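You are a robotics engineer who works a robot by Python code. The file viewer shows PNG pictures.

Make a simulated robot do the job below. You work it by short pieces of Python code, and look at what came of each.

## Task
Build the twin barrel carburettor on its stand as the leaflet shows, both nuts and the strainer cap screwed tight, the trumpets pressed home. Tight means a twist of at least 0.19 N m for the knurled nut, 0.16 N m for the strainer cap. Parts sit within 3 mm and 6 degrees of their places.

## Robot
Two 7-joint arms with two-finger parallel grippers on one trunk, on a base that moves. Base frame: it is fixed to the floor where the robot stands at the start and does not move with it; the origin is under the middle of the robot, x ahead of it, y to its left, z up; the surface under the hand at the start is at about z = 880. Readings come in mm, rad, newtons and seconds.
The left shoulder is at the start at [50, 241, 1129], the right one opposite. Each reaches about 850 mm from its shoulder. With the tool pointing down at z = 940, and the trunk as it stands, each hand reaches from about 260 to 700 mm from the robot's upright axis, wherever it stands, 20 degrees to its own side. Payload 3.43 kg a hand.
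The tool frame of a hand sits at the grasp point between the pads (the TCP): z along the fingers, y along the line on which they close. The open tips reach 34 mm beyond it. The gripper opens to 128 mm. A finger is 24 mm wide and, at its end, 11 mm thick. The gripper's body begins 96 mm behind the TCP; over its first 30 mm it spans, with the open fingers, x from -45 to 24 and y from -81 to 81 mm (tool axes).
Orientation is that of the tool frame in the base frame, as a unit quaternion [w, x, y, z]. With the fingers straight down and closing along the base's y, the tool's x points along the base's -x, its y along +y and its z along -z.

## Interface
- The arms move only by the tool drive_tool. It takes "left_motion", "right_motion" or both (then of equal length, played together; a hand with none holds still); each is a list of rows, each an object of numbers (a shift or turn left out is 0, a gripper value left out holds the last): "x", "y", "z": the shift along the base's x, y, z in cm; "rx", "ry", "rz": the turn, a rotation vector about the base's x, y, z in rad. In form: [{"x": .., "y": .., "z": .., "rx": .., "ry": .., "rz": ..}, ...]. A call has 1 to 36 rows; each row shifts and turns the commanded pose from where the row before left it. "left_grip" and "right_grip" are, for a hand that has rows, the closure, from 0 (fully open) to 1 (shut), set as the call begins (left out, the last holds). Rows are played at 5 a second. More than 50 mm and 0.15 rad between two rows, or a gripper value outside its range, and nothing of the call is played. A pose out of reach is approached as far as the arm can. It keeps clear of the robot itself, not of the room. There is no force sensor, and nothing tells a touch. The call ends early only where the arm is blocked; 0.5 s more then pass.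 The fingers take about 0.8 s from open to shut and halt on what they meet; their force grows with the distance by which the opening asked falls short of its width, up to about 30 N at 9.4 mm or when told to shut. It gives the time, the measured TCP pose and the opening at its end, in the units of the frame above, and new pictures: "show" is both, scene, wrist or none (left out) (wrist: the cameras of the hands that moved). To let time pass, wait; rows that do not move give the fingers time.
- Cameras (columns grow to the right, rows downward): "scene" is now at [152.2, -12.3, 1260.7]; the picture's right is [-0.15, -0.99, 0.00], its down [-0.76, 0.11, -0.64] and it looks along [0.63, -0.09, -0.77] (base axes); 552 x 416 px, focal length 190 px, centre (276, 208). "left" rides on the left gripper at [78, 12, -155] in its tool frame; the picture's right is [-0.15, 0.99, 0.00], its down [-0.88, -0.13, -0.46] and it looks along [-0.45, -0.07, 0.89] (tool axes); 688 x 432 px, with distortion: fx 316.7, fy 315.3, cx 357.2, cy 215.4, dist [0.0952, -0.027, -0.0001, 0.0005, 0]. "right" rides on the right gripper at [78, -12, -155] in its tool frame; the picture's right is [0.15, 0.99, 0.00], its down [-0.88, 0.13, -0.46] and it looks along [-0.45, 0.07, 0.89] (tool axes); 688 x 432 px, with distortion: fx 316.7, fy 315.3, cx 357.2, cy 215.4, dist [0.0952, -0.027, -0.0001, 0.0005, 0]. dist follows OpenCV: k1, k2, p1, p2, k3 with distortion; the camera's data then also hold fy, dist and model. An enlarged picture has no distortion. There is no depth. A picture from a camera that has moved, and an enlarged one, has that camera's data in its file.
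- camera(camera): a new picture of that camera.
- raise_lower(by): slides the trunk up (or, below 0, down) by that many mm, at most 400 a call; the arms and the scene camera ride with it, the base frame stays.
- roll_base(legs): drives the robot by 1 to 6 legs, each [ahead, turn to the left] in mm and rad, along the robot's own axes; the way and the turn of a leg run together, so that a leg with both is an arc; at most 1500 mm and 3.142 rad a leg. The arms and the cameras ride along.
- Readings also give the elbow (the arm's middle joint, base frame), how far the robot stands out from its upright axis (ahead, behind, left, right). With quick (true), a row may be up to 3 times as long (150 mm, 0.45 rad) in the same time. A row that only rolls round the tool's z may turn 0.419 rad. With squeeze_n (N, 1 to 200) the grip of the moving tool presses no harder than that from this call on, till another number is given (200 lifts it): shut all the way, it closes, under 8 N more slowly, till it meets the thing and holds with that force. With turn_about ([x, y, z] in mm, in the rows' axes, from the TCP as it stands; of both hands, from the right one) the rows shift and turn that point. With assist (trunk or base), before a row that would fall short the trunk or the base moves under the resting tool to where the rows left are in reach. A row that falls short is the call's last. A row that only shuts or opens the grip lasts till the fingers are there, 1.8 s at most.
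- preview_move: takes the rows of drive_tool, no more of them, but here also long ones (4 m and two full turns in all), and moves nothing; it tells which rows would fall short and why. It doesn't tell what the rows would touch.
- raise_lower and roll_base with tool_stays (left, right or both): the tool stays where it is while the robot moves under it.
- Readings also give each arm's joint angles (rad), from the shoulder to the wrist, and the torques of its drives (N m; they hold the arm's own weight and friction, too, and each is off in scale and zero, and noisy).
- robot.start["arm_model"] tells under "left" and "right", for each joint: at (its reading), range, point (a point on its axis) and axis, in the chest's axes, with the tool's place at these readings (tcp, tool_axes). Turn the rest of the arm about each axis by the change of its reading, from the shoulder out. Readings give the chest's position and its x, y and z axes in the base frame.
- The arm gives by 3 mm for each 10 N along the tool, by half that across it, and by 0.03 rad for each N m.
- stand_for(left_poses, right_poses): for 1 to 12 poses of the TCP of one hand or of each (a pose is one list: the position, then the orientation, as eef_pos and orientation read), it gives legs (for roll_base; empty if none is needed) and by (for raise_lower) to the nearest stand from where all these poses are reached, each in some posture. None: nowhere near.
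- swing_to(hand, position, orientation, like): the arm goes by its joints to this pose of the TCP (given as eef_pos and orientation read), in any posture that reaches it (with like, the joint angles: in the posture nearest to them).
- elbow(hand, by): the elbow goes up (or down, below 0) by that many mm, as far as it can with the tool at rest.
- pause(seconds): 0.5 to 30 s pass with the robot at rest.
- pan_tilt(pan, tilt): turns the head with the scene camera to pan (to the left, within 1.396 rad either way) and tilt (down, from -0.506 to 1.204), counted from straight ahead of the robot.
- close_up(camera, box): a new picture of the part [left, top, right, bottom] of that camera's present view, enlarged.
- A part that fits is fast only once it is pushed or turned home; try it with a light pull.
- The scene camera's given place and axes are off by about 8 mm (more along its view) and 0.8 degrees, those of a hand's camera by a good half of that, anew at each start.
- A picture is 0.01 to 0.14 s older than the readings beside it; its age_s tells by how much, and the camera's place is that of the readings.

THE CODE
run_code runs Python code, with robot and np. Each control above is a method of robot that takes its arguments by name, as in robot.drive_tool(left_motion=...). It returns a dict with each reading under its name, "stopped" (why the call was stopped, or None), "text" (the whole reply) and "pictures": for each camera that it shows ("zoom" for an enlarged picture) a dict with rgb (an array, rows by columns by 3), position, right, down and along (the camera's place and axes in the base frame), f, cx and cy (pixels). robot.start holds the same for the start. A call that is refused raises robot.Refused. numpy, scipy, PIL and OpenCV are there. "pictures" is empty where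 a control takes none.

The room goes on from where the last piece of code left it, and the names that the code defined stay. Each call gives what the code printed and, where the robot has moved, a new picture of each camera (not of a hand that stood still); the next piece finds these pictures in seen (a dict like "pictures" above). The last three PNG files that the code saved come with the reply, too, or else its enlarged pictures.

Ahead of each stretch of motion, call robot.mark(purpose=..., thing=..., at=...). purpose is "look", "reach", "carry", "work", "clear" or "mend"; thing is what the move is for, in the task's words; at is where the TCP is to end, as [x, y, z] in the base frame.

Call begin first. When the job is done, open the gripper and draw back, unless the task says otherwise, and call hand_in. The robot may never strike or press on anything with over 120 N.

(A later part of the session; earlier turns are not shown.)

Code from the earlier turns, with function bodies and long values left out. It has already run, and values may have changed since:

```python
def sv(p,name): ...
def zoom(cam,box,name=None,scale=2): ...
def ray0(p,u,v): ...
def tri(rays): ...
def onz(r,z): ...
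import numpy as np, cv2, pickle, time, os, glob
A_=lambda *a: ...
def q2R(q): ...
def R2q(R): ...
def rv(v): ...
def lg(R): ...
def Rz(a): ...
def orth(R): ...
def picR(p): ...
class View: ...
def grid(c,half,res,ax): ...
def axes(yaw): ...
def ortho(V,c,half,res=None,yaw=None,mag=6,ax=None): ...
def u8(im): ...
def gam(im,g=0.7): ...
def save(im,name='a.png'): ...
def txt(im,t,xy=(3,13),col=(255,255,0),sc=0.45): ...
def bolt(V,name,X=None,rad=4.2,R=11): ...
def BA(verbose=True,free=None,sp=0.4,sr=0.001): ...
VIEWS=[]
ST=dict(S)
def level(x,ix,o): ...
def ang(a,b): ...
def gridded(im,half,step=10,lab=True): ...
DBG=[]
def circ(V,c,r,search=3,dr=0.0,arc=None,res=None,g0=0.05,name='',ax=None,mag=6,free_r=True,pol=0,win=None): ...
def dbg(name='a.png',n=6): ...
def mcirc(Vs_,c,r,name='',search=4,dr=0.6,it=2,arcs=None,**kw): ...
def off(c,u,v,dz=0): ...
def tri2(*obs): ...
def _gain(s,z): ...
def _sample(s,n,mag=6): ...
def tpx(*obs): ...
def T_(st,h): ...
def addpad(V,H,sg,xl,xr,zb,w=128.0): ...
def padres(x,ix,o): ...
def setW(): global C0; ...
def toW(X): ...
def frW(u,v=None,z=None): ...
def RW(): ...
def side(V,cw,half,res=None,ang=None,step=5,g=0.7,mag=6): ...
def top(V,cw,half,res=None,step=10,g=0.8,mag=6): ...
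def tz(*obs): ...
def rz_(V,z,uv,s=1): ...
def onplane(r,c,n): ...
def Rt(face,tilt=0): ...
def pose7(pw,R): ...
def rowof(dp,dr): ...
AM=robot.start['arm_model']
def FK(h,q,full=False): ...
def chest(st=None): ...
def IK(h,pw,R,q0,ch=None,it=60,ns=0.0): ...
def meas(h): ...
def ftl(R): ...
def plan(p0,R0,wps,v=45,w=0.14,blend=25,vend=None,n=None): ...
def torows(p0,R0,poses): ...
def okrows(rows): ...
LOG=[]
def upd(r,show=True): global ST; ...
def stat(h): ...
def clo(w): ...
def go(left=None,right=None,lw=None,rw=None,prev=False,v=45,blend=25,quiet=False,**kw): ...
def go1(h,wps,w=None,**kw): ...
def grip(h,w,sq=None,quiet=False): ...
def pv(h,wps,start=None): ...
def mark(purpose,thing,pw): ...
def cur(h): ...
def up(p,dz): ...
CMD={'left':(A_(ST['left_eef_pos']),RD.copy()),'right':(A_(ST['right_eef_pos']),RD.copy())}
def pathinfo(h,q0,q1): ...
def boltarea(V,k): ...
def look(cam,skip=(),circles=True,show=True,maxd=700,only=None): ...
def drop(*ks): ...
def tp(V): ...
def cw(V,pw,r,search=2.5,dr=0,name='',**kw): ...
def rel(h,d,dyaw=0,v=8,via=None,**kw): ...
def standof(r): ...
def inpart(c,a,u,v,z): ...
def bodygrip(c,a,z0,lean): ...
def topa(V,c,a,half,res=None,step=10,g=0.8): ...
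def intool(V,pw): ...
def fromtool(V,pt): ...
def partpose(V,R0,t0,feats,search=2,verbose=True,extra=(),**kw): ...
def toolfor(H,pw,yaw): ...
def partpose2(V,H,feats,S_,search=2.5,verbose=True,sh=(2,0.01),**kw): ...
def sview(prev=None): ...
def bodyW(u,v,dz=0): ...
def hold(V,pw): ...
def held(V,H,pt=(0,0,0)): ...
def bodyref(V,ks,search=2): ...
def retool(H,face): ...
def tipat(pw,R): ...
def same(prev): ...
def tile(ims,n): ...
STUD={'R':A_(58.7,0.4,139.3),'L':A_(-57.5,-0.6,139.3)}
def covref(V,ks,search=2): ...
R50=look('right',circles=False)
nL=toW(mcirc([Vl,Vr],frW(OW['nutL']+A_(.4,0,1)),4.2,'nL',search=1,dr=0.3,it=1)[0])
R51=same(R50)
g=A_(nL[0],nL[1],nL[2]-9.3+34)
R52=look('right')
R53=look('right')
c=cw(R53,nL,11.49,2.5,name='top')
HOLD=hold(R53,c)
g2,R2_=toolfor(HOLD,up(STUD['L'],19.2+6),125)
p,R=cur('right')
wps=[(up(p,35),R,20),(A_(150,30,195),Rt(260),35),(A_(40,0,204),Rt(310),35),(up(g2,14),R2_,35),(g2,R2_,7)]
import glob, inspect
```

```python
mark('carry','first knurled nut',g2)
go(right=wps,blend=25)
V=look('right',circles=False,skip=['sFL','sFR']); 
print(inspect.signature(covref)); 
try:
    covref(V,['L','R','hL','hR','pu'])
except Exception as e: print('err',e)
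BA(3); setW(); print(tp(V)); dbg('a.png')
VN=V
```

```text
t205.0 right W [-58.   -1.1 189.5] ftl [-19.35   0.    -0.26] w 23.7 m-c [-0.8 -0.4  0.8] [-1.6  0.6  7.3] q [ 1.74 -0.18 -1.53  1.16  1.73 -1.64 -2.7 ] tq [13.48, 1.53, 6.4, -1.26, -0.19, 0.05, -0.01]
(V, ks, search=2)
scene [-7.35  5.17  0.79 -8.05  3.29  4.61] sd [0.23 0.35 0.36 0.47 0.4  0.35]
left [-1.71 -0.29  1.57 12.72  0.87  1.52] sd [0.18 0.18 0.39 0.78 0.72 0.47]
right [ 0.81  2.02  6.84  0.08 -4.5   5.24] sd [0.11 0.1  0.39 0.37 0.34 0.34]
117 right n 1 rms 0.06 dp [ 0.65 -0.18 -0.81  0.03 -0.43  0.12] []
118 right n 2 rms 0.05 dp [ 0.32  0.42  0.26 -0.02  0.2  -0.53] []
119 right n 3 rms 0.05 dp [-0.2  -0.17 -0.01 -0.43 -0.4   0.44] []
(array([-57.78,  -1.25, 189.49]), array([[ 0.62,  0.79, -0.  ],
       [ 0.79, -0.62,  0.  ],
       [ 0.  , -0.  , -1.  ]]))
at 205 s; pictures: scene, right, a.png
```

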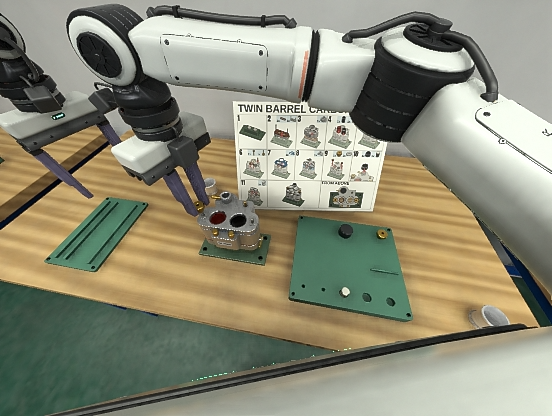

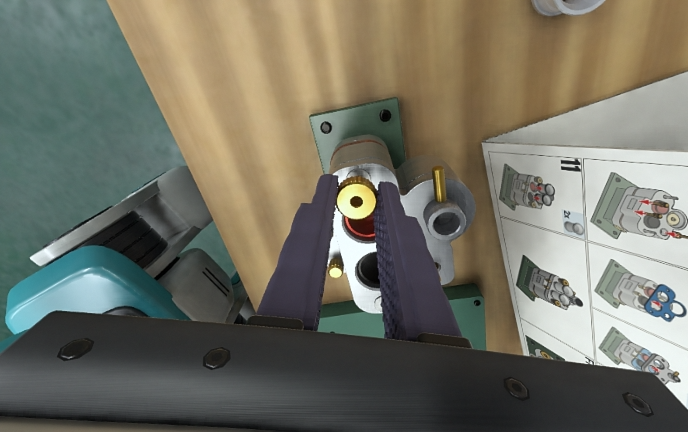

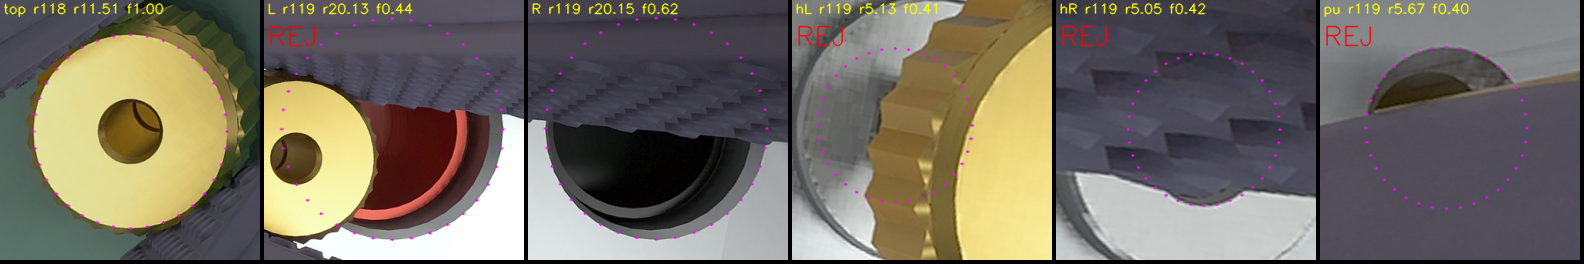

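```python
V=VN
pn=held(V,HOLD); print('pred',pn)
c=cw(V,pn,11.49,2.0,0.3,name='top'); c2=cw(V,pn,3.87,2.0,0.2,name='hole')
print(intool(V,c),intool(V,c2))
dbg('a.png')
save(tile([top(V,(-57.5,-0.6,128.4),30,0.08),side(V,(-57.5,-0.6,150),(30,30),0.08)],2),'b.png')
S=sview(); save(side(S,(-57.5,-0.6,150),(40,40),0.1),'c.png')
```

```text
pred [-58.1   -1.21 165.27]
top right [-58.13  -1.23 165.27] r 11.50 f 1.00 rms 0.03
hole right [-58.13  -1.22 165.27] r 3.86 f 1.00 rms 0.01
[ 0.31  0.01 24.22] [ 0.31  0.01 24.22]
at 205 s; pictures: a.png, b.png, c.png
```

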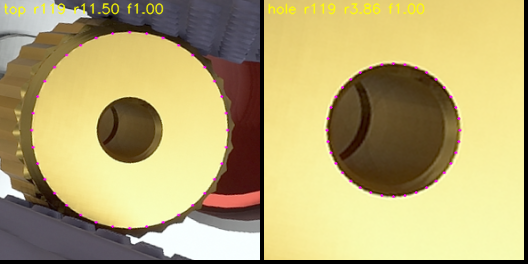

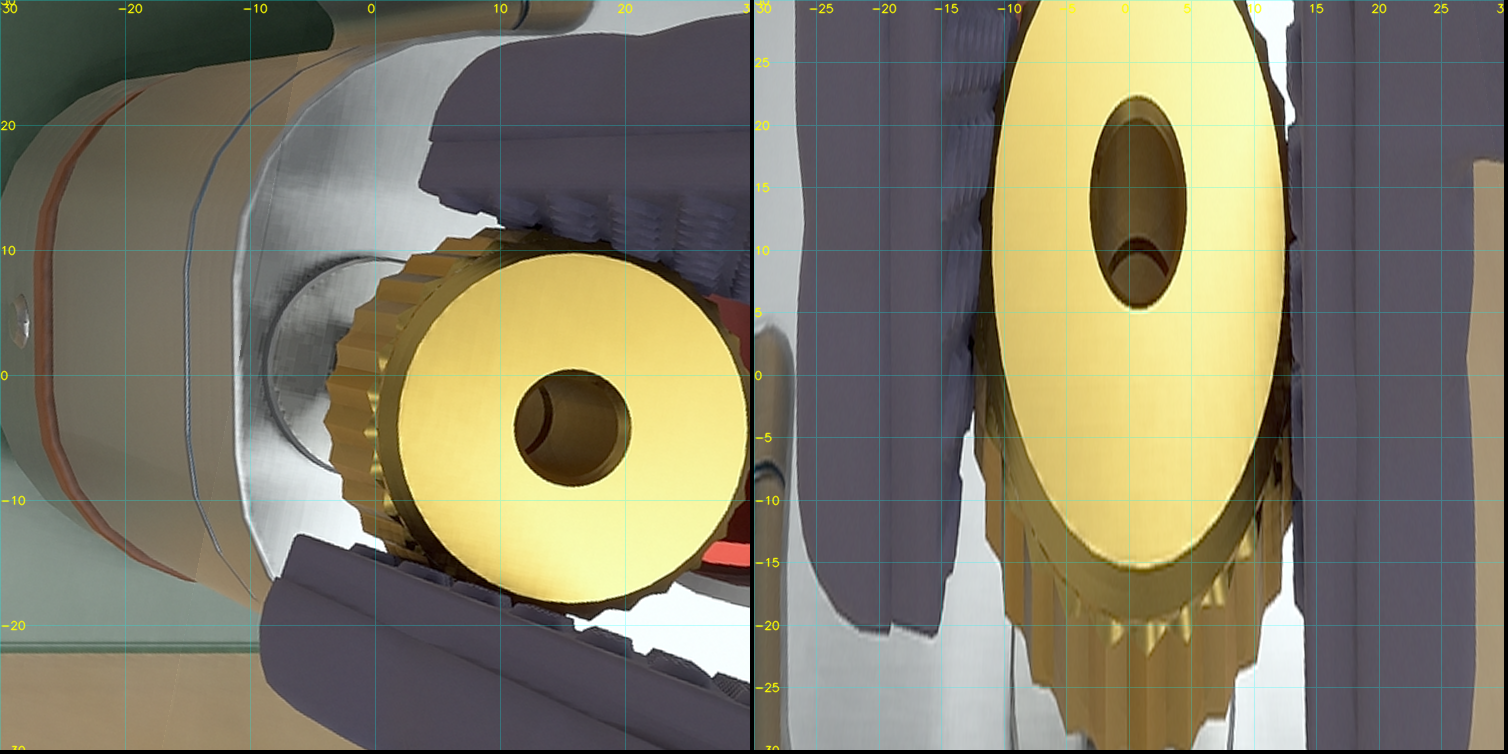

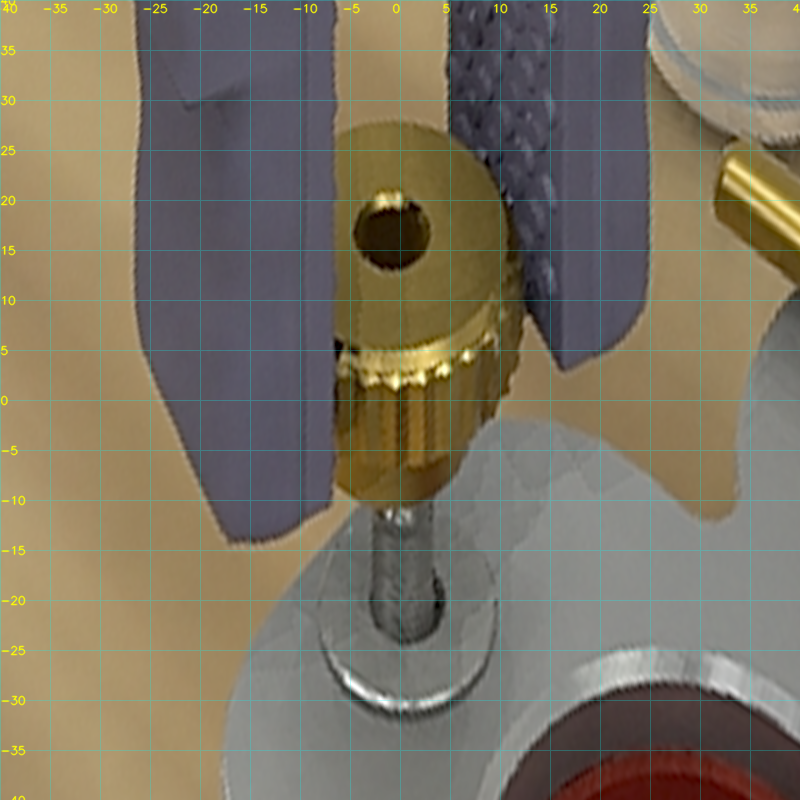

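```python
p,R=cur('right'); g=p+A_(0.55,0.55,-15.3)
mark('carry','first knurled nut',g)
go(right=[(p+A_(0.55,0.55,-4),R,4),(g,R,3.5)],blend=0)
def nutview(name='a.png',stud='L',H=None,skip=('sFL','sFR'),ref=('L','R','hL','hR','pu'),r=11.49,rh=3.87):
    V=look('right',circles=False,skip=list(skip)); covref(V,list(ref)); DBG.clear(); BA(False); setW()
    print('obs',list(V.obs),'dp',V.dp[:3].round(2),'tool',tp(V)[0].round(2),ftl(tp(V)[1]).round(2))
    pn=held(V,H or HOLD); c=cw(V,pn,r,2.5,0.4,name='top'); print('in tool',intool(V,c).round(2))
    if rh: c2=cw(V,pn,rh,2.5,0.2,name='hole')
    dbg(name); return V
V=nutview()
S=sview(); save(side(S,(-57.5,-0.6,140),(40,40),0.1),'c.png')
```

```text
t206.4 right W [-56.5  -0.7 175.2] ftl [-19.5   -0.2   -0.16] w 23.7 m-c [ 0.2 -0.6  1.8] [1.2 3.4 4.6] q [ 1.72 -0.17 -1.56  1.18  1.72 -1.61 -2.69] tq [12.32, 0.54, 5.9, -1.1, 0.14, -0.12, -0.06]
obs ['tFL', 'sNL', 'CR'] dp [0.07 0.44 0.08] tool [-56.92  -0.76 175.25] [-19.36  -0.23  -0.2 ]
top right [-57.38  -0.7  151.04] r 11.51 f 1.00 rms 0.03
in tool [ 0.36 -0.   24.22]
hole right [-57.38  -0.69 151.04] r 3.86 f 1.00 rms 0.01
at 206 s; pictures: scene, right, a.png, c.png
```

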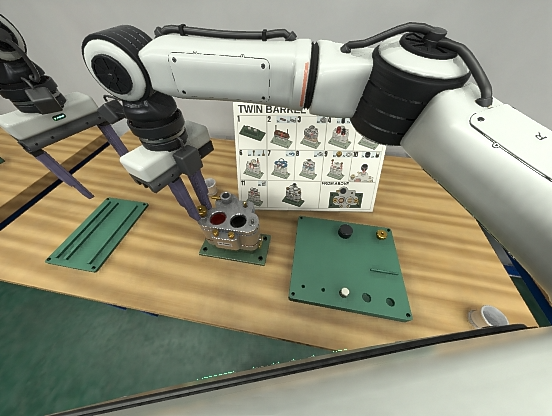

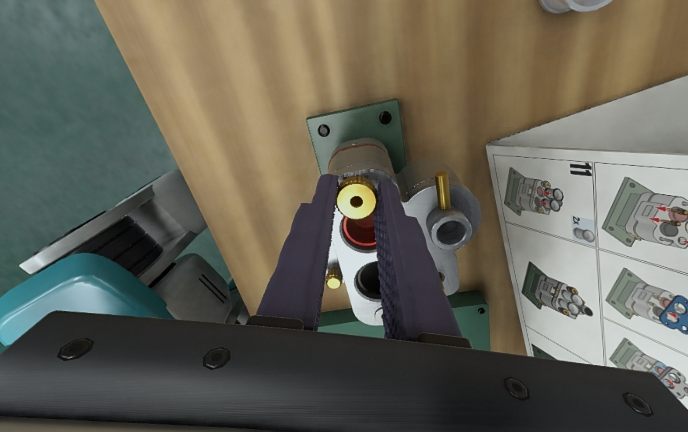

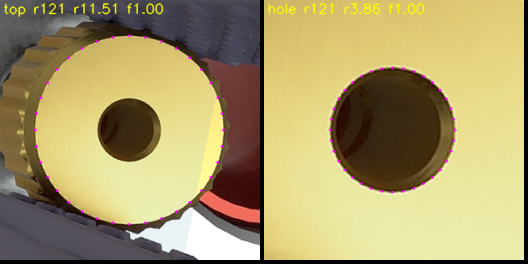

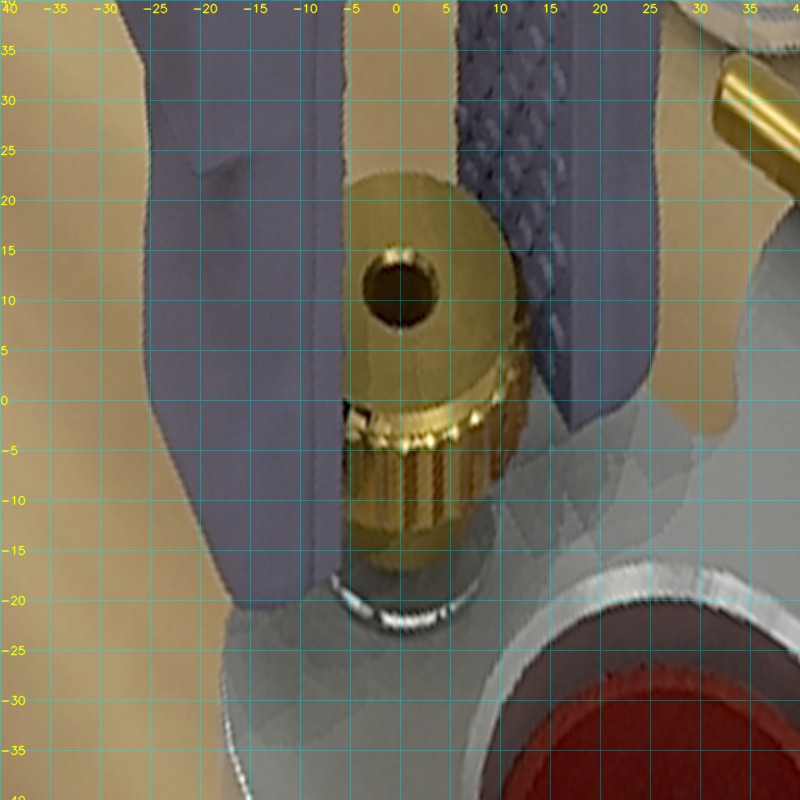

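```python
def screw(h,deg,dz=0,H=None,dxy=(0,0),step=0.146,prev=False,w=None,quiet=False):
    """turn clockwise by deg (negative: back) about the held part's axis"""
    p0,R0=CMD[h]; H=H or HOLD; a=p0+R0@A_(H[1][0],H[1][1],0); n=max(1,int(np.ceil(abs(np.radians(deg))/step)))
    d=RW()@A_(dxy[0],dxy[1],dz); ps=[]
    for i in range(1,n+1):
        Q=Rz(-np.radians(deg)*i/n); ps.append((a+Q@(p0-a)+d*i/n,Q@R0))
    rows=torows(p0,R0,ps); assert okrows(rows)
    if prev: print(n,robot.preview_move(**{h+'_motion':rows[:36]})['text']); return
    for s in range(0,n,36):
        k={h+'_motion':rows[s:s+36]}
        if w is not None: k[h+'_grip']=clo(w)
        r=robot.drive_tool(**k); CMD[h]=ps[min(n,s+36)-1]; upd(r)
        if r.get('stopped'): print(r['text']); break
    if not quiet: stat(h)
screw('right',300,-2,prev=True)
mark('work','screw the first knurled nut tight',up(cur('right')[0],-3))
screw('right',180,-1.0)
V=nutview()
S=sview(); save(side(S,(-57.5,-0.6,140),(40,40),0.1),'c.png')
```

```text
36 every row is in reach
t211.5 right W [-56.8  -0.8 175.1] ftl [160.39   0.05  -0.15] w 23.7 m-c [ 0.4 -0.9  2.7] [0.2 0.9 2.8] q [ 1.84 -0.18 -1.73  1.18  1.9  -1.49  0.43] tq [12.41, 2.02, 4.36, -1.73, 0.05, -0.72, -0.01]
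obs ['gNR', 'CL', 'CR', 'Cpu'] dp [ 0.65  0.83 -0.64] tool [-57.78  -0.43 174.44] [160.34  -0.07  -0.11]
top right [-57.52  -0.48 150.22] r 11.49 f 0.98 rms 0.03
in tool [ 0.23  0.01 24.22]
hole right [-57.53  -0.49 150.22] r 3.88 f 1.00 rms 0.01
at 211 s; pictures: scene, right, a.png, c.png
```

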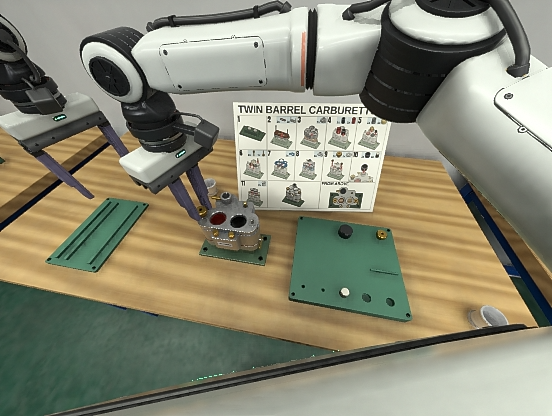

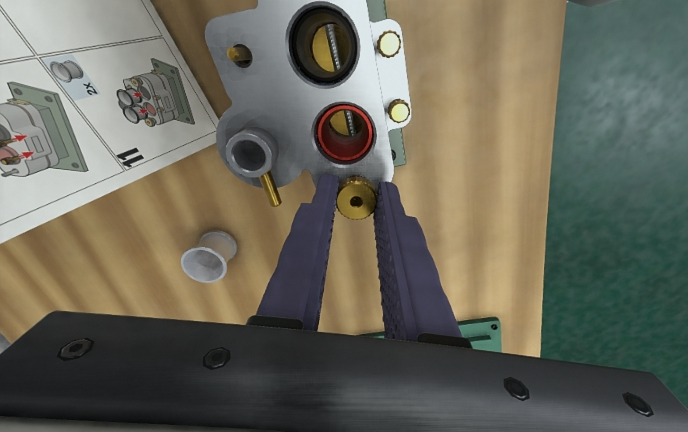

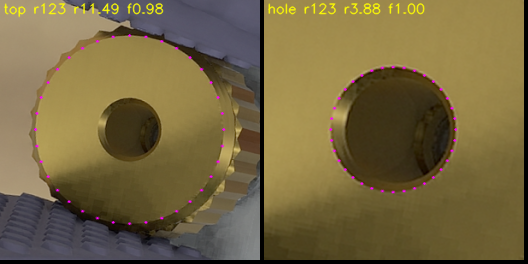

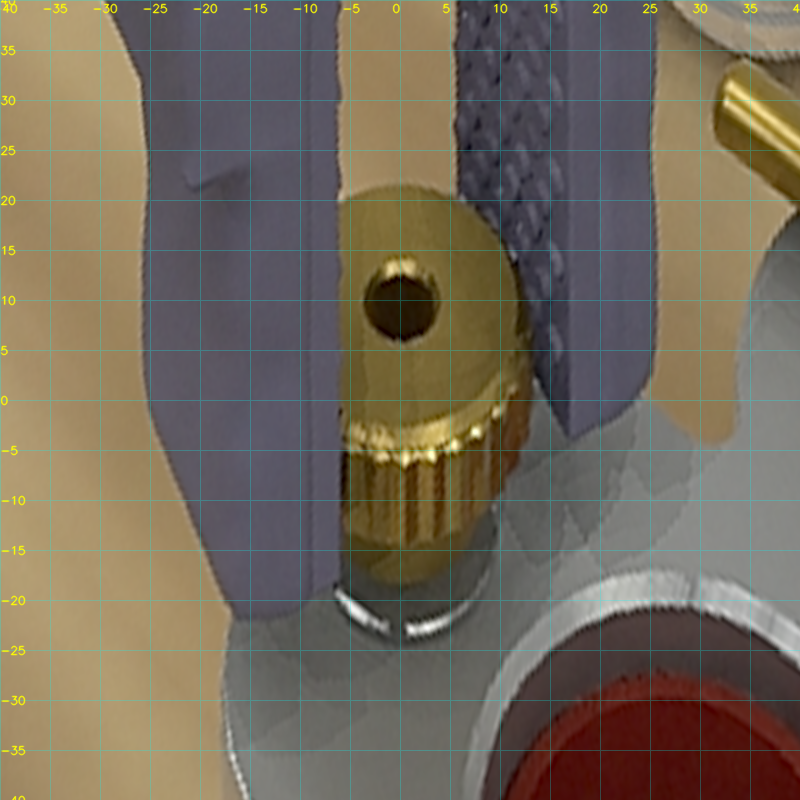

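```python
print(AM['right']['range'])
def toolimg(V,c=None,half=16,res=0.05):
    R,t=V.body(); c=A_(HOLD[1] if c is None else c); return ortho(V,t+R@c,half,res,ax=(R[:,1],R[:,0]),mag=6)
def knurl(V,c,rr=(11.9,12.5),dz=1.0,arc=(200,340)):
    R,t=V.body(); th=np.radians(np.arange(0,360,0.25)); r=np.arange(rr[0]-2,rr[1]+2,0.04)
    P=(t+R@(A_(c)+A_(0,0,dz)))[None,None]+r[:,None,None]*(np.cos(th)[None,:,None]*R[:,1]+np.sin(th)[None,:,None]*R[:,0])
    return u8(gam(V.sample(V.norm(P))))
NV=[VIEWS[119],VIEWS[121],V]
print([v.id for v in NV],[v.cam for v in NV])
cs=[(0.31,0.01,24.22),(0.36,0,24.22),(0.23,0.01,24.22)]
try:
    save(np.vstack([knurl(v,c) for v,c in zip(NV,cs)]),'a.png')
except Exception as e:
    import traceback; traceback.print_exc()
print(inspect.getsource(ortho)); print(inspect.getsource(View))
```

```text
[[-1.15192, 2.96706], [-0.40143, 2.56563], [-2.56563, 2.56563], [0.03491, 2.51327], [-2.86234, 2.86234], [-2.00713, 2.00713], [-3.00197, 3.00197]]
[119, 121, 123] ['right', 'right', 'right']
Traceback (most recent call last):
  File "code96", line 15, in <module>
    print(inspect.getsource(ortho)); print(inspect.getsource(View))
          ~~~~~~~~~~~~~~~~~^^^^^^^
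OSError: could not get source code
at 211 s; pictures: a.png
```

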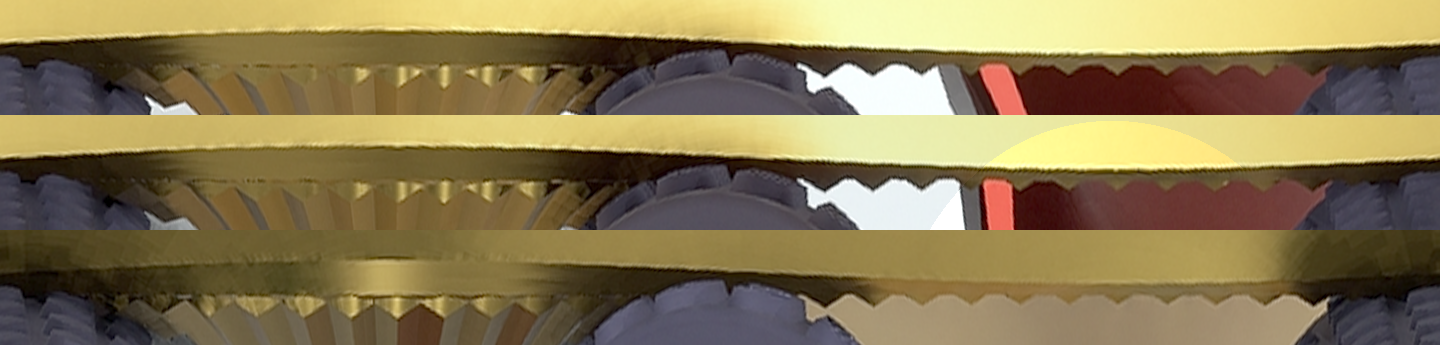

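```python
KN=[knurl(v,c) for v,c in zip(NV,cs)]
def nutview(name='a.png',H=None,skip=('sFL','sFR'),ref=('L','R','hL','hR','pu'),r=11.49,rh=3.87,sc=None):
    V=look('right',circles=False,skip=list(skip)); covref(V,list(ref)); DBG.clear(); BA(False); setW()
    print('obs',list(V.obs),'dp',V.dp[:3].round(2),'tool',tp(V)[0].round(2),ftl(tp(V)[1]).round(2))
    pn=held(V,H or HOLD); c=cw(V,pn,r,2.5,0.4,name='top'); ct=intool(V,c); print('in tool',ct.round(2))
    DBG.clear(); KN.append(knurl(V,ct)); save(np.vstack(KN[-4:]),name)
    if sc is not None:
        S=sview(); save(side(S,sc,(40,40),0.1),'c.png')
    return V
screw('right',140,-0.7)
V=nutview(sc=(-57.5,-0.6,140))
```

```text
t215.2 right W [-57.5   0.8 174.6] ftl [20.58 -0.16 -0.16] w 23.7 m-c [-0.8  0.7  2.9] [-1.   2.7  6.2] q [ 2.01 -0.22 -1.95  1.18  2.17 -1.34  2.78] tq [13.43, 3.49, 5.05, -3.63, -0.05, -0.1, -0.03]
obs ['tNL', 'sNL', 'Cpu'] dp [-1.21 -0.1  -0.27] tool [-57.03  -0.37 174.31] [20.77 -0.29 -0.09]
top right [-57.32  -0.53 150.09] r 11.50 f 0.96 rms 0.03
in tool [ 0.2  -0.   24.22]
at 215 s; pictures: scene, right, a.png, c.png
```

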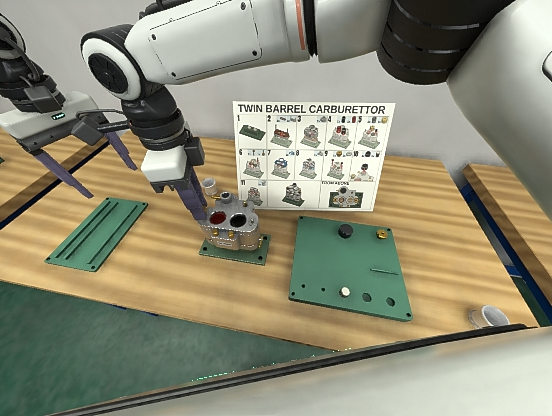

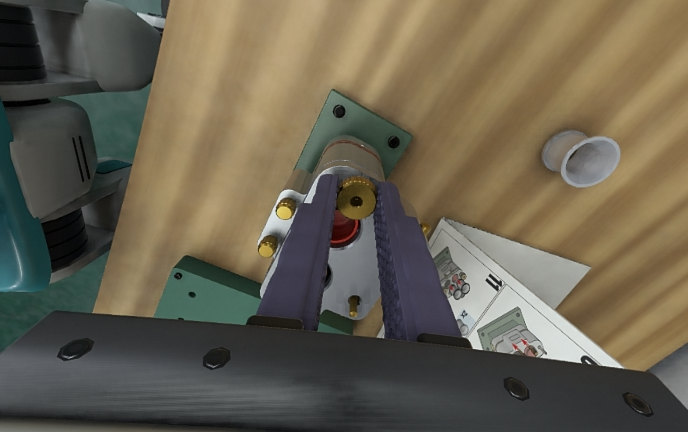

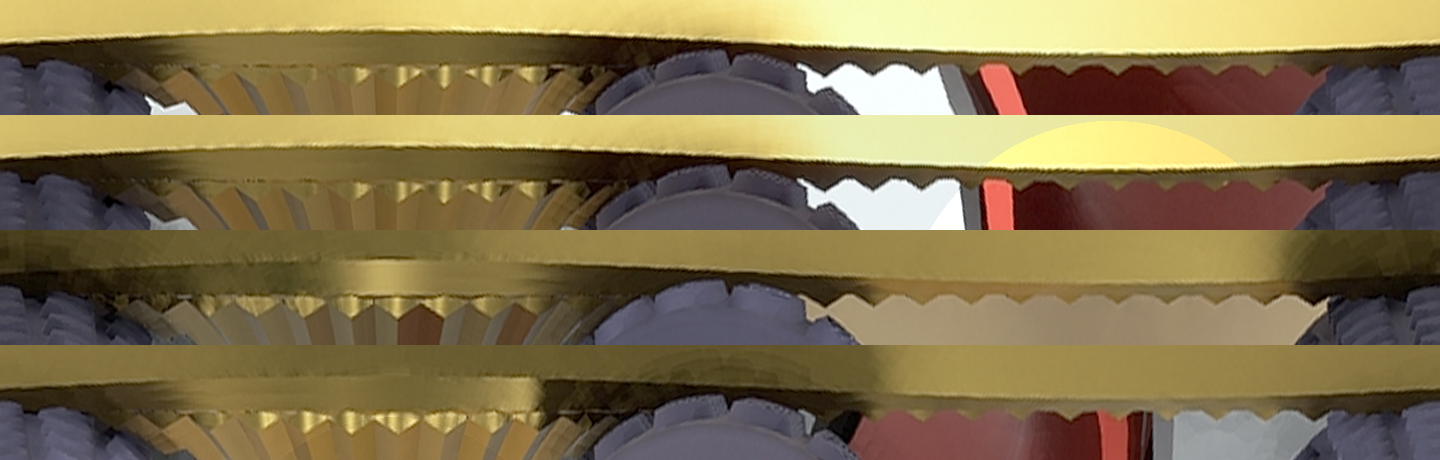

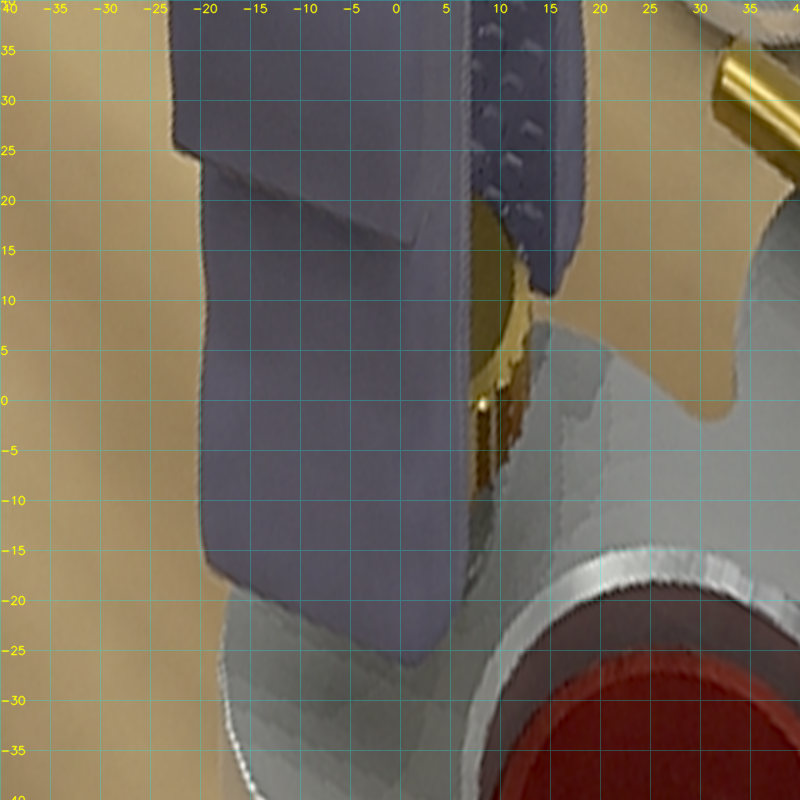

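```python
def roll(h,deg,step=0.40,quiet=True):
    """pure roll about the tool z; deg>0 clockwise seen from above"""
    p0,R0=CMD[h]; a=np.radians(deg); n=max(1,int(np.ceil(abs(a)/step+ (0.9 if abs(a)>1 else 0)))); wt=np.ones(n)
    if n>=4: wt[0]=wt[-1]=0.55
    wt=wt/wt.sum()*a; z=R0[:,2]
    rows=[dict(rx=float(z[0]*x),ry=float(z[1]*x),rz=float(z[2]*x)) for x in wt]
    r=robot.drive_tool(**{h+'_motion':rows}); CMD[h]=(p0,rv(z*a)@R0); upd(r)
    if r.get('stopped'): print(r['text'])
    if not quiet: stat(h)
mark('work','screw the first knurled nut tight',cur('right')[0])
grip('right',35,sq=15)
roll('right',-320,quiet=False)
V=nutview(H=(HOLD[0],A_(0.3,0,22.5)),sc=(-57.5,-0.6,140))
```

```text
t215.9 right W [-57.5   0.8 174.7] ftl [20.59 -0.16 -0.16] w 34.6 m-c [-0.9  0.8  3. ] [-1.   2.7  6.2] q [ 2.01 -0.22 -1.95  1.18  2.17 -1.34  2.78] tq [13.34, 2.62, 5.2, -3.36, -0.08, 0.02, -0.1]
t219.4 right W [-56.5  -0.8 174.8] ftl [-19.5   -0.3   -0.36] w 34.6 m-c [ 0.1 -0.9  3.1] [-1.6  8.1  4.6] q [ 1.72 -0.16 -1.56  1.18  1.72 -1.61 -2.69] tq [14.47, -0.09, 6.17, -1.79, -0.1, -0.05, -0.04]
obs ['tFL', 'sNL', 'CR'] dp [ 0.4  -0.47 -0.88] tool [-56.22  -0.29 173.89] [-19.53  -0.29  -0.34]
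top right [-57.99  -0.5  151.39] r 11.44 f 1.00 rms 0.03
in tool [ 1.48 -0.65 22.51]
at 219 s; pictures: scene, right, a.png, c.png
```

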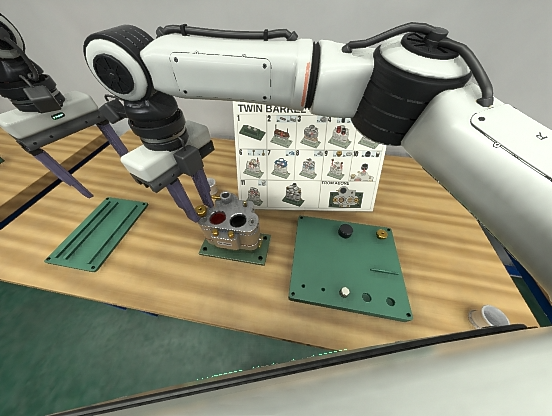

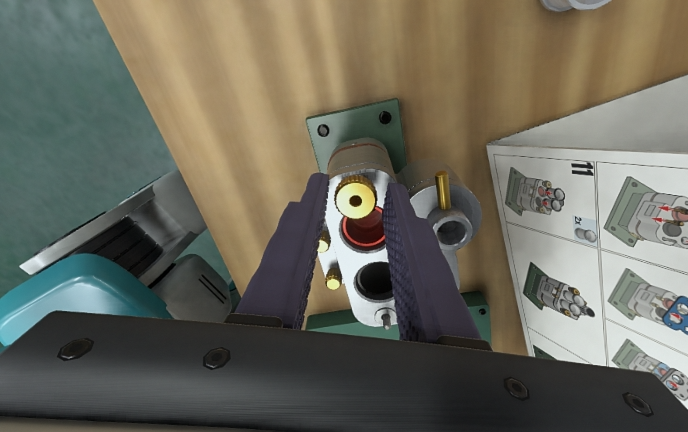

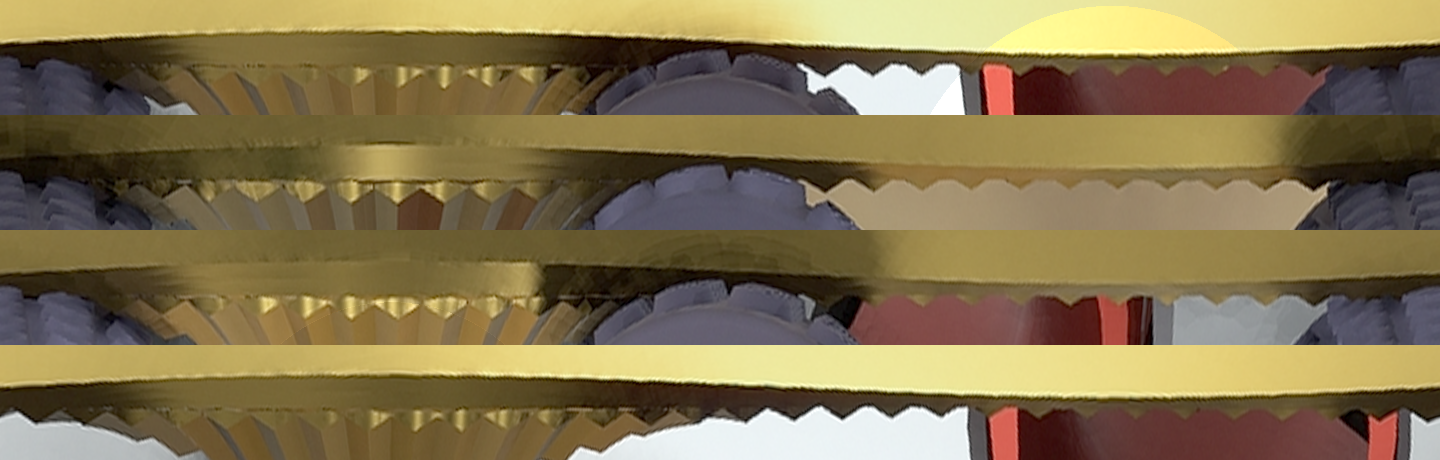

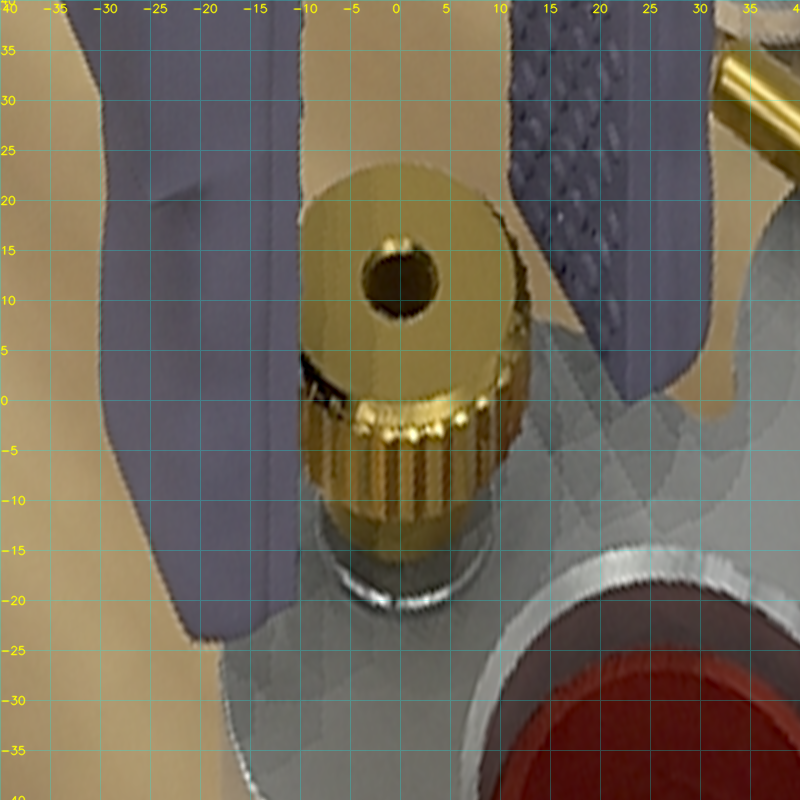

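```python
print([(v.id,v.cam) for v in VIEWS[-10:]])
for v in [x for x in VIEWS[-10:] if x.cam=='scene']:
    print('view',v.id)
    b=cw(v,(-23.05,0.05,126.4),20.1,4,name='boreL')
    h=cw(v,(-57.5,-0.6,151),3.87,4,name='hole')
    w=cw(v,(-57.5,-0.6,128.4),9,4,0.3,name='wash',arc=(230,350))
    print('  hole-bore',(h-b).round(2),'wash-bore',(w-b).round(2))
dbg('a.png',3)
print(toW(S.pose()[1]))
for l in LOG[-7:]: print(l[0]['t'],l[0]['chest position'],A_(l[0]['right_eef_pos']).round(1),l[1]['right'][0].round(1))
```

```text
[(119, 'right'), (120, 'scene'), (121, 'right'), (122, 'scene'), (123, 'right'), (124, 'scene'), (125, 'right'), (126, 'scene'), (127, 'right'), (128, 'scene')]
view 120
boreL scene [-24.02   1.54 126.4 ] r 20.16 f 0.84 rms 0.10
hole scene [-55.42  -3.28 151.  ] r 3.90 f 0.54 rms 0.11
wash scene [-57.3   0.2 128.4] r 8.64 f 0.97 rms 0.05
  hole-bore [-31.4   -4.82  24.6 ] wash-bore [-33.28  -1.34   2.  ]
view 122
boreL scene [-23.34   0.42 126.4 ] r 20.06 f 0.86 rms 0.09
hole scene [-57.59  -0.34 151.  ] r 3.79 f 0.89 rms 0.05
wash scene [-56.8   -0.53 128.4 ] r 9.09 f 0.80 rms 0.08
  hole-bore [-34.26  -0.76  24.6 ] wash-bore [-33.46  -0.95   2.  ]
view 124
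boreL scene [-22.84  -0.04 126.4 ] r 20.03 f 0.81 rms 0.08
hole scene [-56.7   -1.16 151.  ] r 3.78 f 0.91 rms 0.06
wash scene [-54.74  -1.74 128.4 ] r 7.43 f 0.73 rms 0.11
  hole-bore [-33.87  -1.12  24.6 ] wash-bore [-31.9  -1.7   2. ]
view 126
boreL scene [-24.18   1.44 126.4 ] r 20.17 f 0.84 rms 0.10
hole scene [-55.64   2.76 151.  ] r 3.57 f 0.42 rms 0.12
wash scene [-55.95  -4.65 128.4 ] r 9.12 f 0.58 rms 0.13
  hole-bore [-31.47   1.31  24.6 ] wash-bore [-31.78  -6.1    2.  ]
view 128
boreL scene [-24.29   1.56 126.4 ] r 20.16 f 0.72 rms 0.10
hole scene [-58.24   0.19 151.  ] r 3.78 f 0.97 rms 0.07
wash scene [-58.22   0.99 128.4 ] r 8.75 f 1.00 rms 0.07
  hole-bore [-33.95  -1.37  24.6 ] wash-bore [-33.93  -0.57   2.  ]
[ 151.83 -228.    477.46]
200.1 [62.0, -0.1, 1227.4] [ 475.4 -151.8  949. ] [ 476.4 -151.   949.7]
205.0 [62.0, 0.1, 1227.0] [ 494.1  121.  1069.3] [ 494.3  120.1 1068.5]
206.4 [61.9, 1.4, 1229.1] [ 494.   119.4 1055. ] [ 494.6  119.4 1053.2]
211.5 [62.3, 0.6, 1229.8] [ 494.   119.7 1054.9] [ 495.   119.8 1052.2]
215.2 [61.8, 0.7, 1227.5] [ 495.7  119.9 1054.4] [ 494.8  119.3 1051.5]
215.9 [61.8, 0.7, 1227.5] [ 495.8  119.9 1054.5] [ 494.8  119.3 1051.5]
219.4 [61.7, 0.5, 1227.4] [ 493.9  119.5 1054.6] [ 494.8  119.3 1051.5]
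at 219 s; pictures: a.png
```

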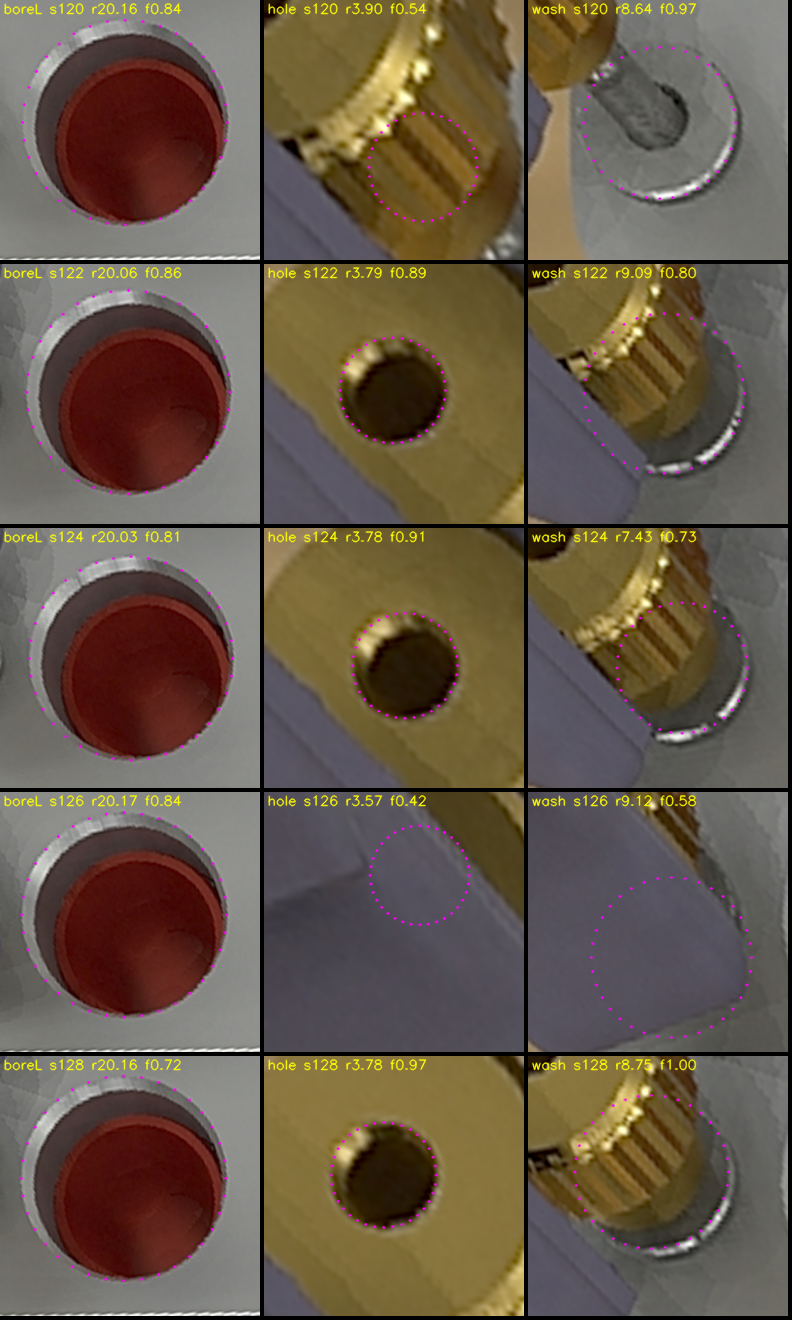

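```python
p,R=cur('right')
go(right=[(p+A_(-0.9,-0.3,-0.3),R,3)],blend=0,quiet=True)
grip('right',0,sq=15)
HOLD=(HOLD[0],A_(0.3,0,23.6))
V=nutview()
def tq7(): return ST['right_joint torques'][-1]
for k in range(3):
    roll('right',320/3,step=0.33,quiet=False)
    V=nutview()
    if abs(tq7()+0.04)>0.15: break
S=sview(); save(side(S,(-57.5,-0.6,140),(40,40),0.1),'c.png')
```

```text
t220.9 right W [-57.3  -0.4 174.7] ftl [-19.76  -0.15  -0.31] w 24.4 m-c [ 0.2 -0.1  3.3] [-1.6  5.3  0.2] q [ 1.72 -0.17 -1.56  1.18  1.72 -1.61 -2.69] tq [13.73, 0.64, 6.52, -1.15, -0.01, 0.03, -0.04]
obs ['tFL', 'sNL'] dp [-0.17  0.12 -0.45] tool [-57.4   -0.56 174.2 ] [-19.58  -0.22  -0.18]
top right [-57.36  -0.66 150.6 ] r 11.51 f 1.00 rms 0.03
in tool [-0.16 -0.01 23.6 ]
t222.7 right W [-57.1  -0.5 174.4] ftl [233.52  -0.05  -0.15] w 24.4 m-c [ 0.5 -0.3  3. ] [ 4.9  2.7 -0.8] q [ 1.78 -0.17 -1.64  1.18  1.8  -1.55 -0.83] tq [13.86, 1.45, 6.47, -1.01, 0.06, 0.09, -0.04]
obs ['tNL', 'gFR', 'CL', 'CR', 'Cpu'] dp [-0.1   0.29 -0.94] tool [-57.34  -0.67 173.4 ] [233.84  -0.19  -0.21]
top right [-57.46  -0.68 149.8 ] r 11.50 f 0.89 rms 0.03
in tool [-0.16 -0.01 23.6 ]
t224.5 right W [-57.7  -0.7 172.1] ftl [126.99  -0.13  -0.1 ] w 24.4 m-c [-0.1 -0.4  0.8] [ 1.7 -1.7  1.6] q [ 1.87 -0.19 -1.76  1.17  1.95 -1.47  1.  ] tq [14.51, 2.05, 5.88, -2.45, -0.12, 0.04, 0.03]
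obs ['sNL', 'gNL', 'gNR', 'CL', 'CR', 'Cpu'] dp [ 0.03 -0.2   0.83] tool [-57.48  -0.59 172.98] [127.21  -0.17  -0.15]
top right [-57.48  -0.48 149.38] r 11.49 f 0.97 rms 0.03
in tool [-0.16  0.   23.6 ]
t226.7 right W [-57.8  -0.4 171.8] ftl [20.1  -0.25 -0.24] w 24.4 m-c [-0.2 -0.2  0.5] [-2.8  3.6 -2.3] q [ 2.   -0.22 -1.95  1.18  2.16 -1.34  2.79] tq [14.19, 3.47, 6.19, -4.24, -0.14, 0.01, -0.09]
obs ['tNL', 'sNL', 'Cpu'] dp [-0.16 -0.17  0.88] tool [-57.54  -0.49 172.74] [20.27 -0.28 -0.2 ]
top right [-57.48  -0.57 149.14] r 11.49 f 0.96 rms 0.02
in tool [-0.15 -0.01 23.6 ]
at 227 s; pictures: scene, right, a.png, c.png
```

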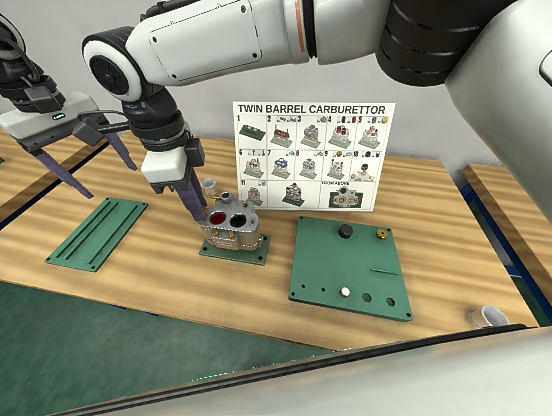

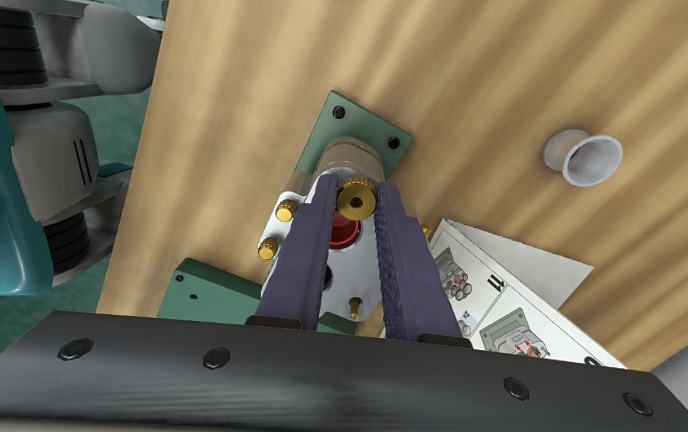

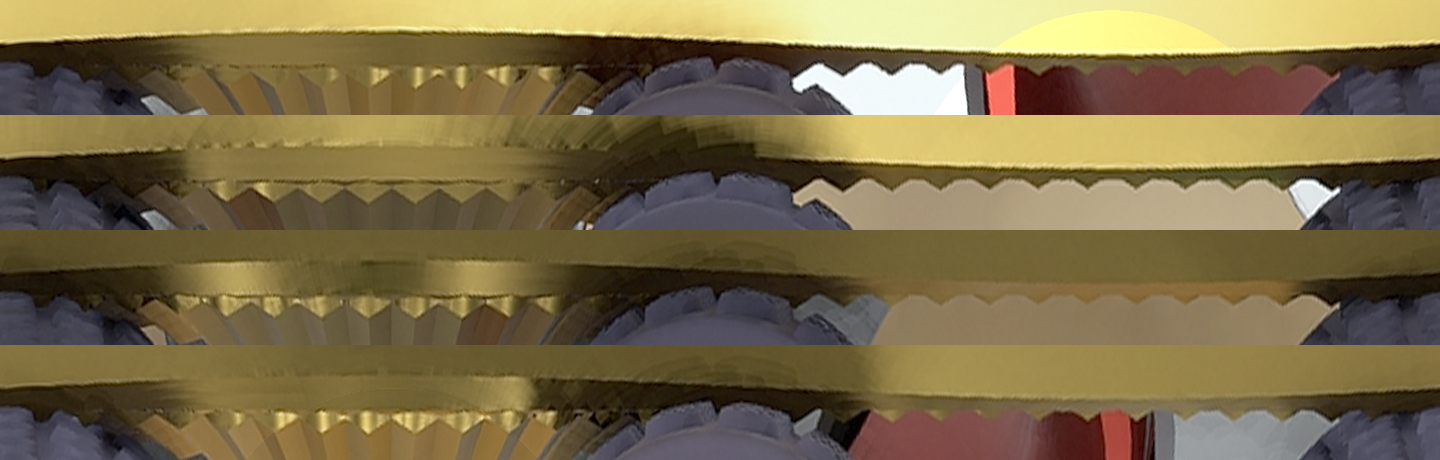

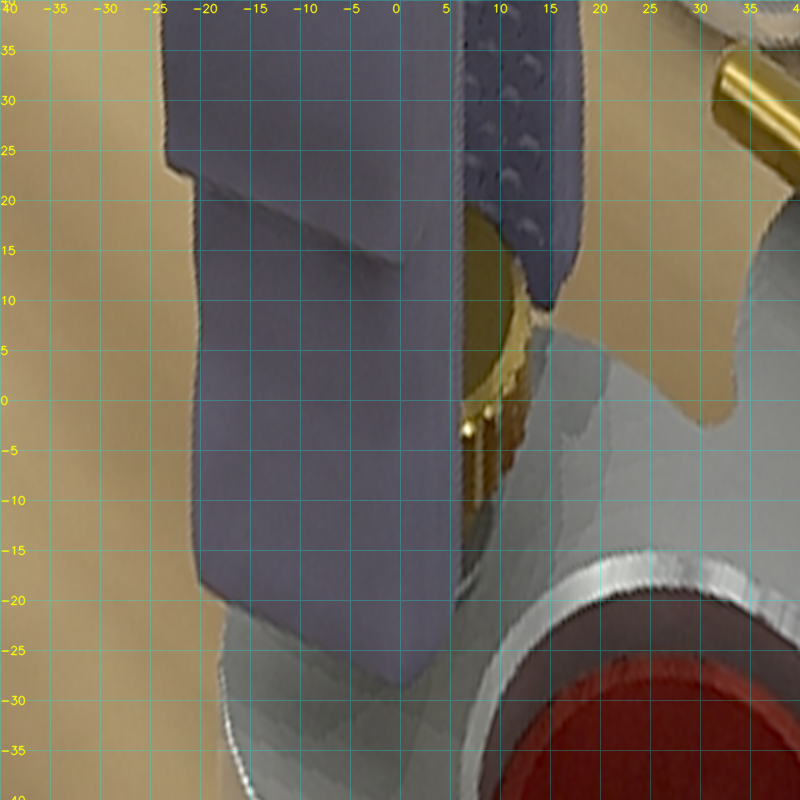

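```python
def restroke(deg=320,dz=-0.8,dxy=(0,0),w=35,sq=15):
    grip('right',w,sq=sq,quiet=True)
    roll('right',-deg)
    p,R=cur('right')
    if dz or any(dxy): go(right=[(p+A_(dxy[0],dxy[1],dz),R,3)],blend=0,quiet=True)
    grip('right',0,sq=sq)
restroke()
V=nutview()
for k in range(3):
    roll('right',320/3,step=0.33,quiet=False)
    V=nutview()
    if abs(tq7()+0.04)>0.15: break
S=sview(); save(side(S,(-57.5,-0.6,140),(40,40),0.1),'c.png')
```

```text
t233.7 right W [-57.5  -1.2 172.3] ftl [-19.76   0.1   -0.05] w 24.3 m-c [ 0.1 -1.   1.7] [ 1.2 -0.4  0.2] q [ 1.71 -0.17 -1.56  1.18  1.7  -1.61 -2.69] tq [13.89, 0.5, 6.36, -0.77, -0.05, 0.03, -0.08]
obs ['tFL', 'sNL'] dp [ 0.5  -0.16 -0.37] tool [-57.48  -0.7  171.87] [-19.69   0.01  -0.13]
top right [-56.95  -0.88 148.27] r 11.58 f 1.00 rms 0.02
in tool [-0.56  0.06 23.6 ]
t235.5 right W [-57.5  -1.2 172. ] ftl [233.36   0.05   0.15] w 24.2 m-c [ 0.1 -1.   1.5] [ 0.3 -0.7 -3.5] q [ 1.77 -0.18 -1.64  1.17  1.8  -1.56 -0.83] tq [15.48, 1.27, 7.53, -2.03, -0.25, 0.78, -0.04]
obs ['tNL', 'gFR', 'CL', 'CR', 'Cpu'] dp [ 0.67 -0.02 -0.51] tool [-57.67  -0.57 171.52] [233.57  -0.04   0.26]
top right [-57.74  -1.05 147.92] r 11.56 f 0.84 rms 0.03
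in tool [-0.45  0.12 23.6 ]
t237.8 right W [-57.4  -1.3 171.9] ftl [126.85  -0.24  -0.08] w 24.2 m-c [ 0.1 -1.1  1.4] [-0.  -2.6 -0.6] q [ 1.87 -0.19 -1.76  1.17  1.94 -1.47  1.  ] tq [15.8, 2.82, 7.93, -2.59, -0.13, -0.08, -0.08]
obs ['sNL', 'gNL', 'gNR', 'CL', 'CR', 'Cpu'] dp [ 0.82 -0.12 -0.5 ] tool [-57.59  -0.48 171.44] [126.99  -0.29  -0.04]
top right [-57.8   -0.29 147.84] r 11.54 f 0.95 rms 0.03
in tool [-0.39  0.06 23.6 ]
t239.6 right W [-57.9  -1.3 172.2] ftl [20.09 -0.25 -0.24] w 24.0 m-c [-0.3 -1.1  1.7] [-2.8  3.6 -2.3] q [ 2.   -0.22 -1.94  1.18  2.16 -1.34  2.79] tq [15.61, 4.32, 6.87, -3.92, -0.11, 0.21, -0.04]
obs ['tNL', 'sNL', 'Cpu'] dp [ 0.62 -0.27 -0.37] tool [-57.8   -0.64 171.87] [20.29 -0.37 -0.26]
top right [-57.37  -0.6  148.28] r 11.50 f 0.97 rms 0.03
in tool [-0.57 -0.   23.59]
at 240 s; pictures: scene, a.png, c.png
```

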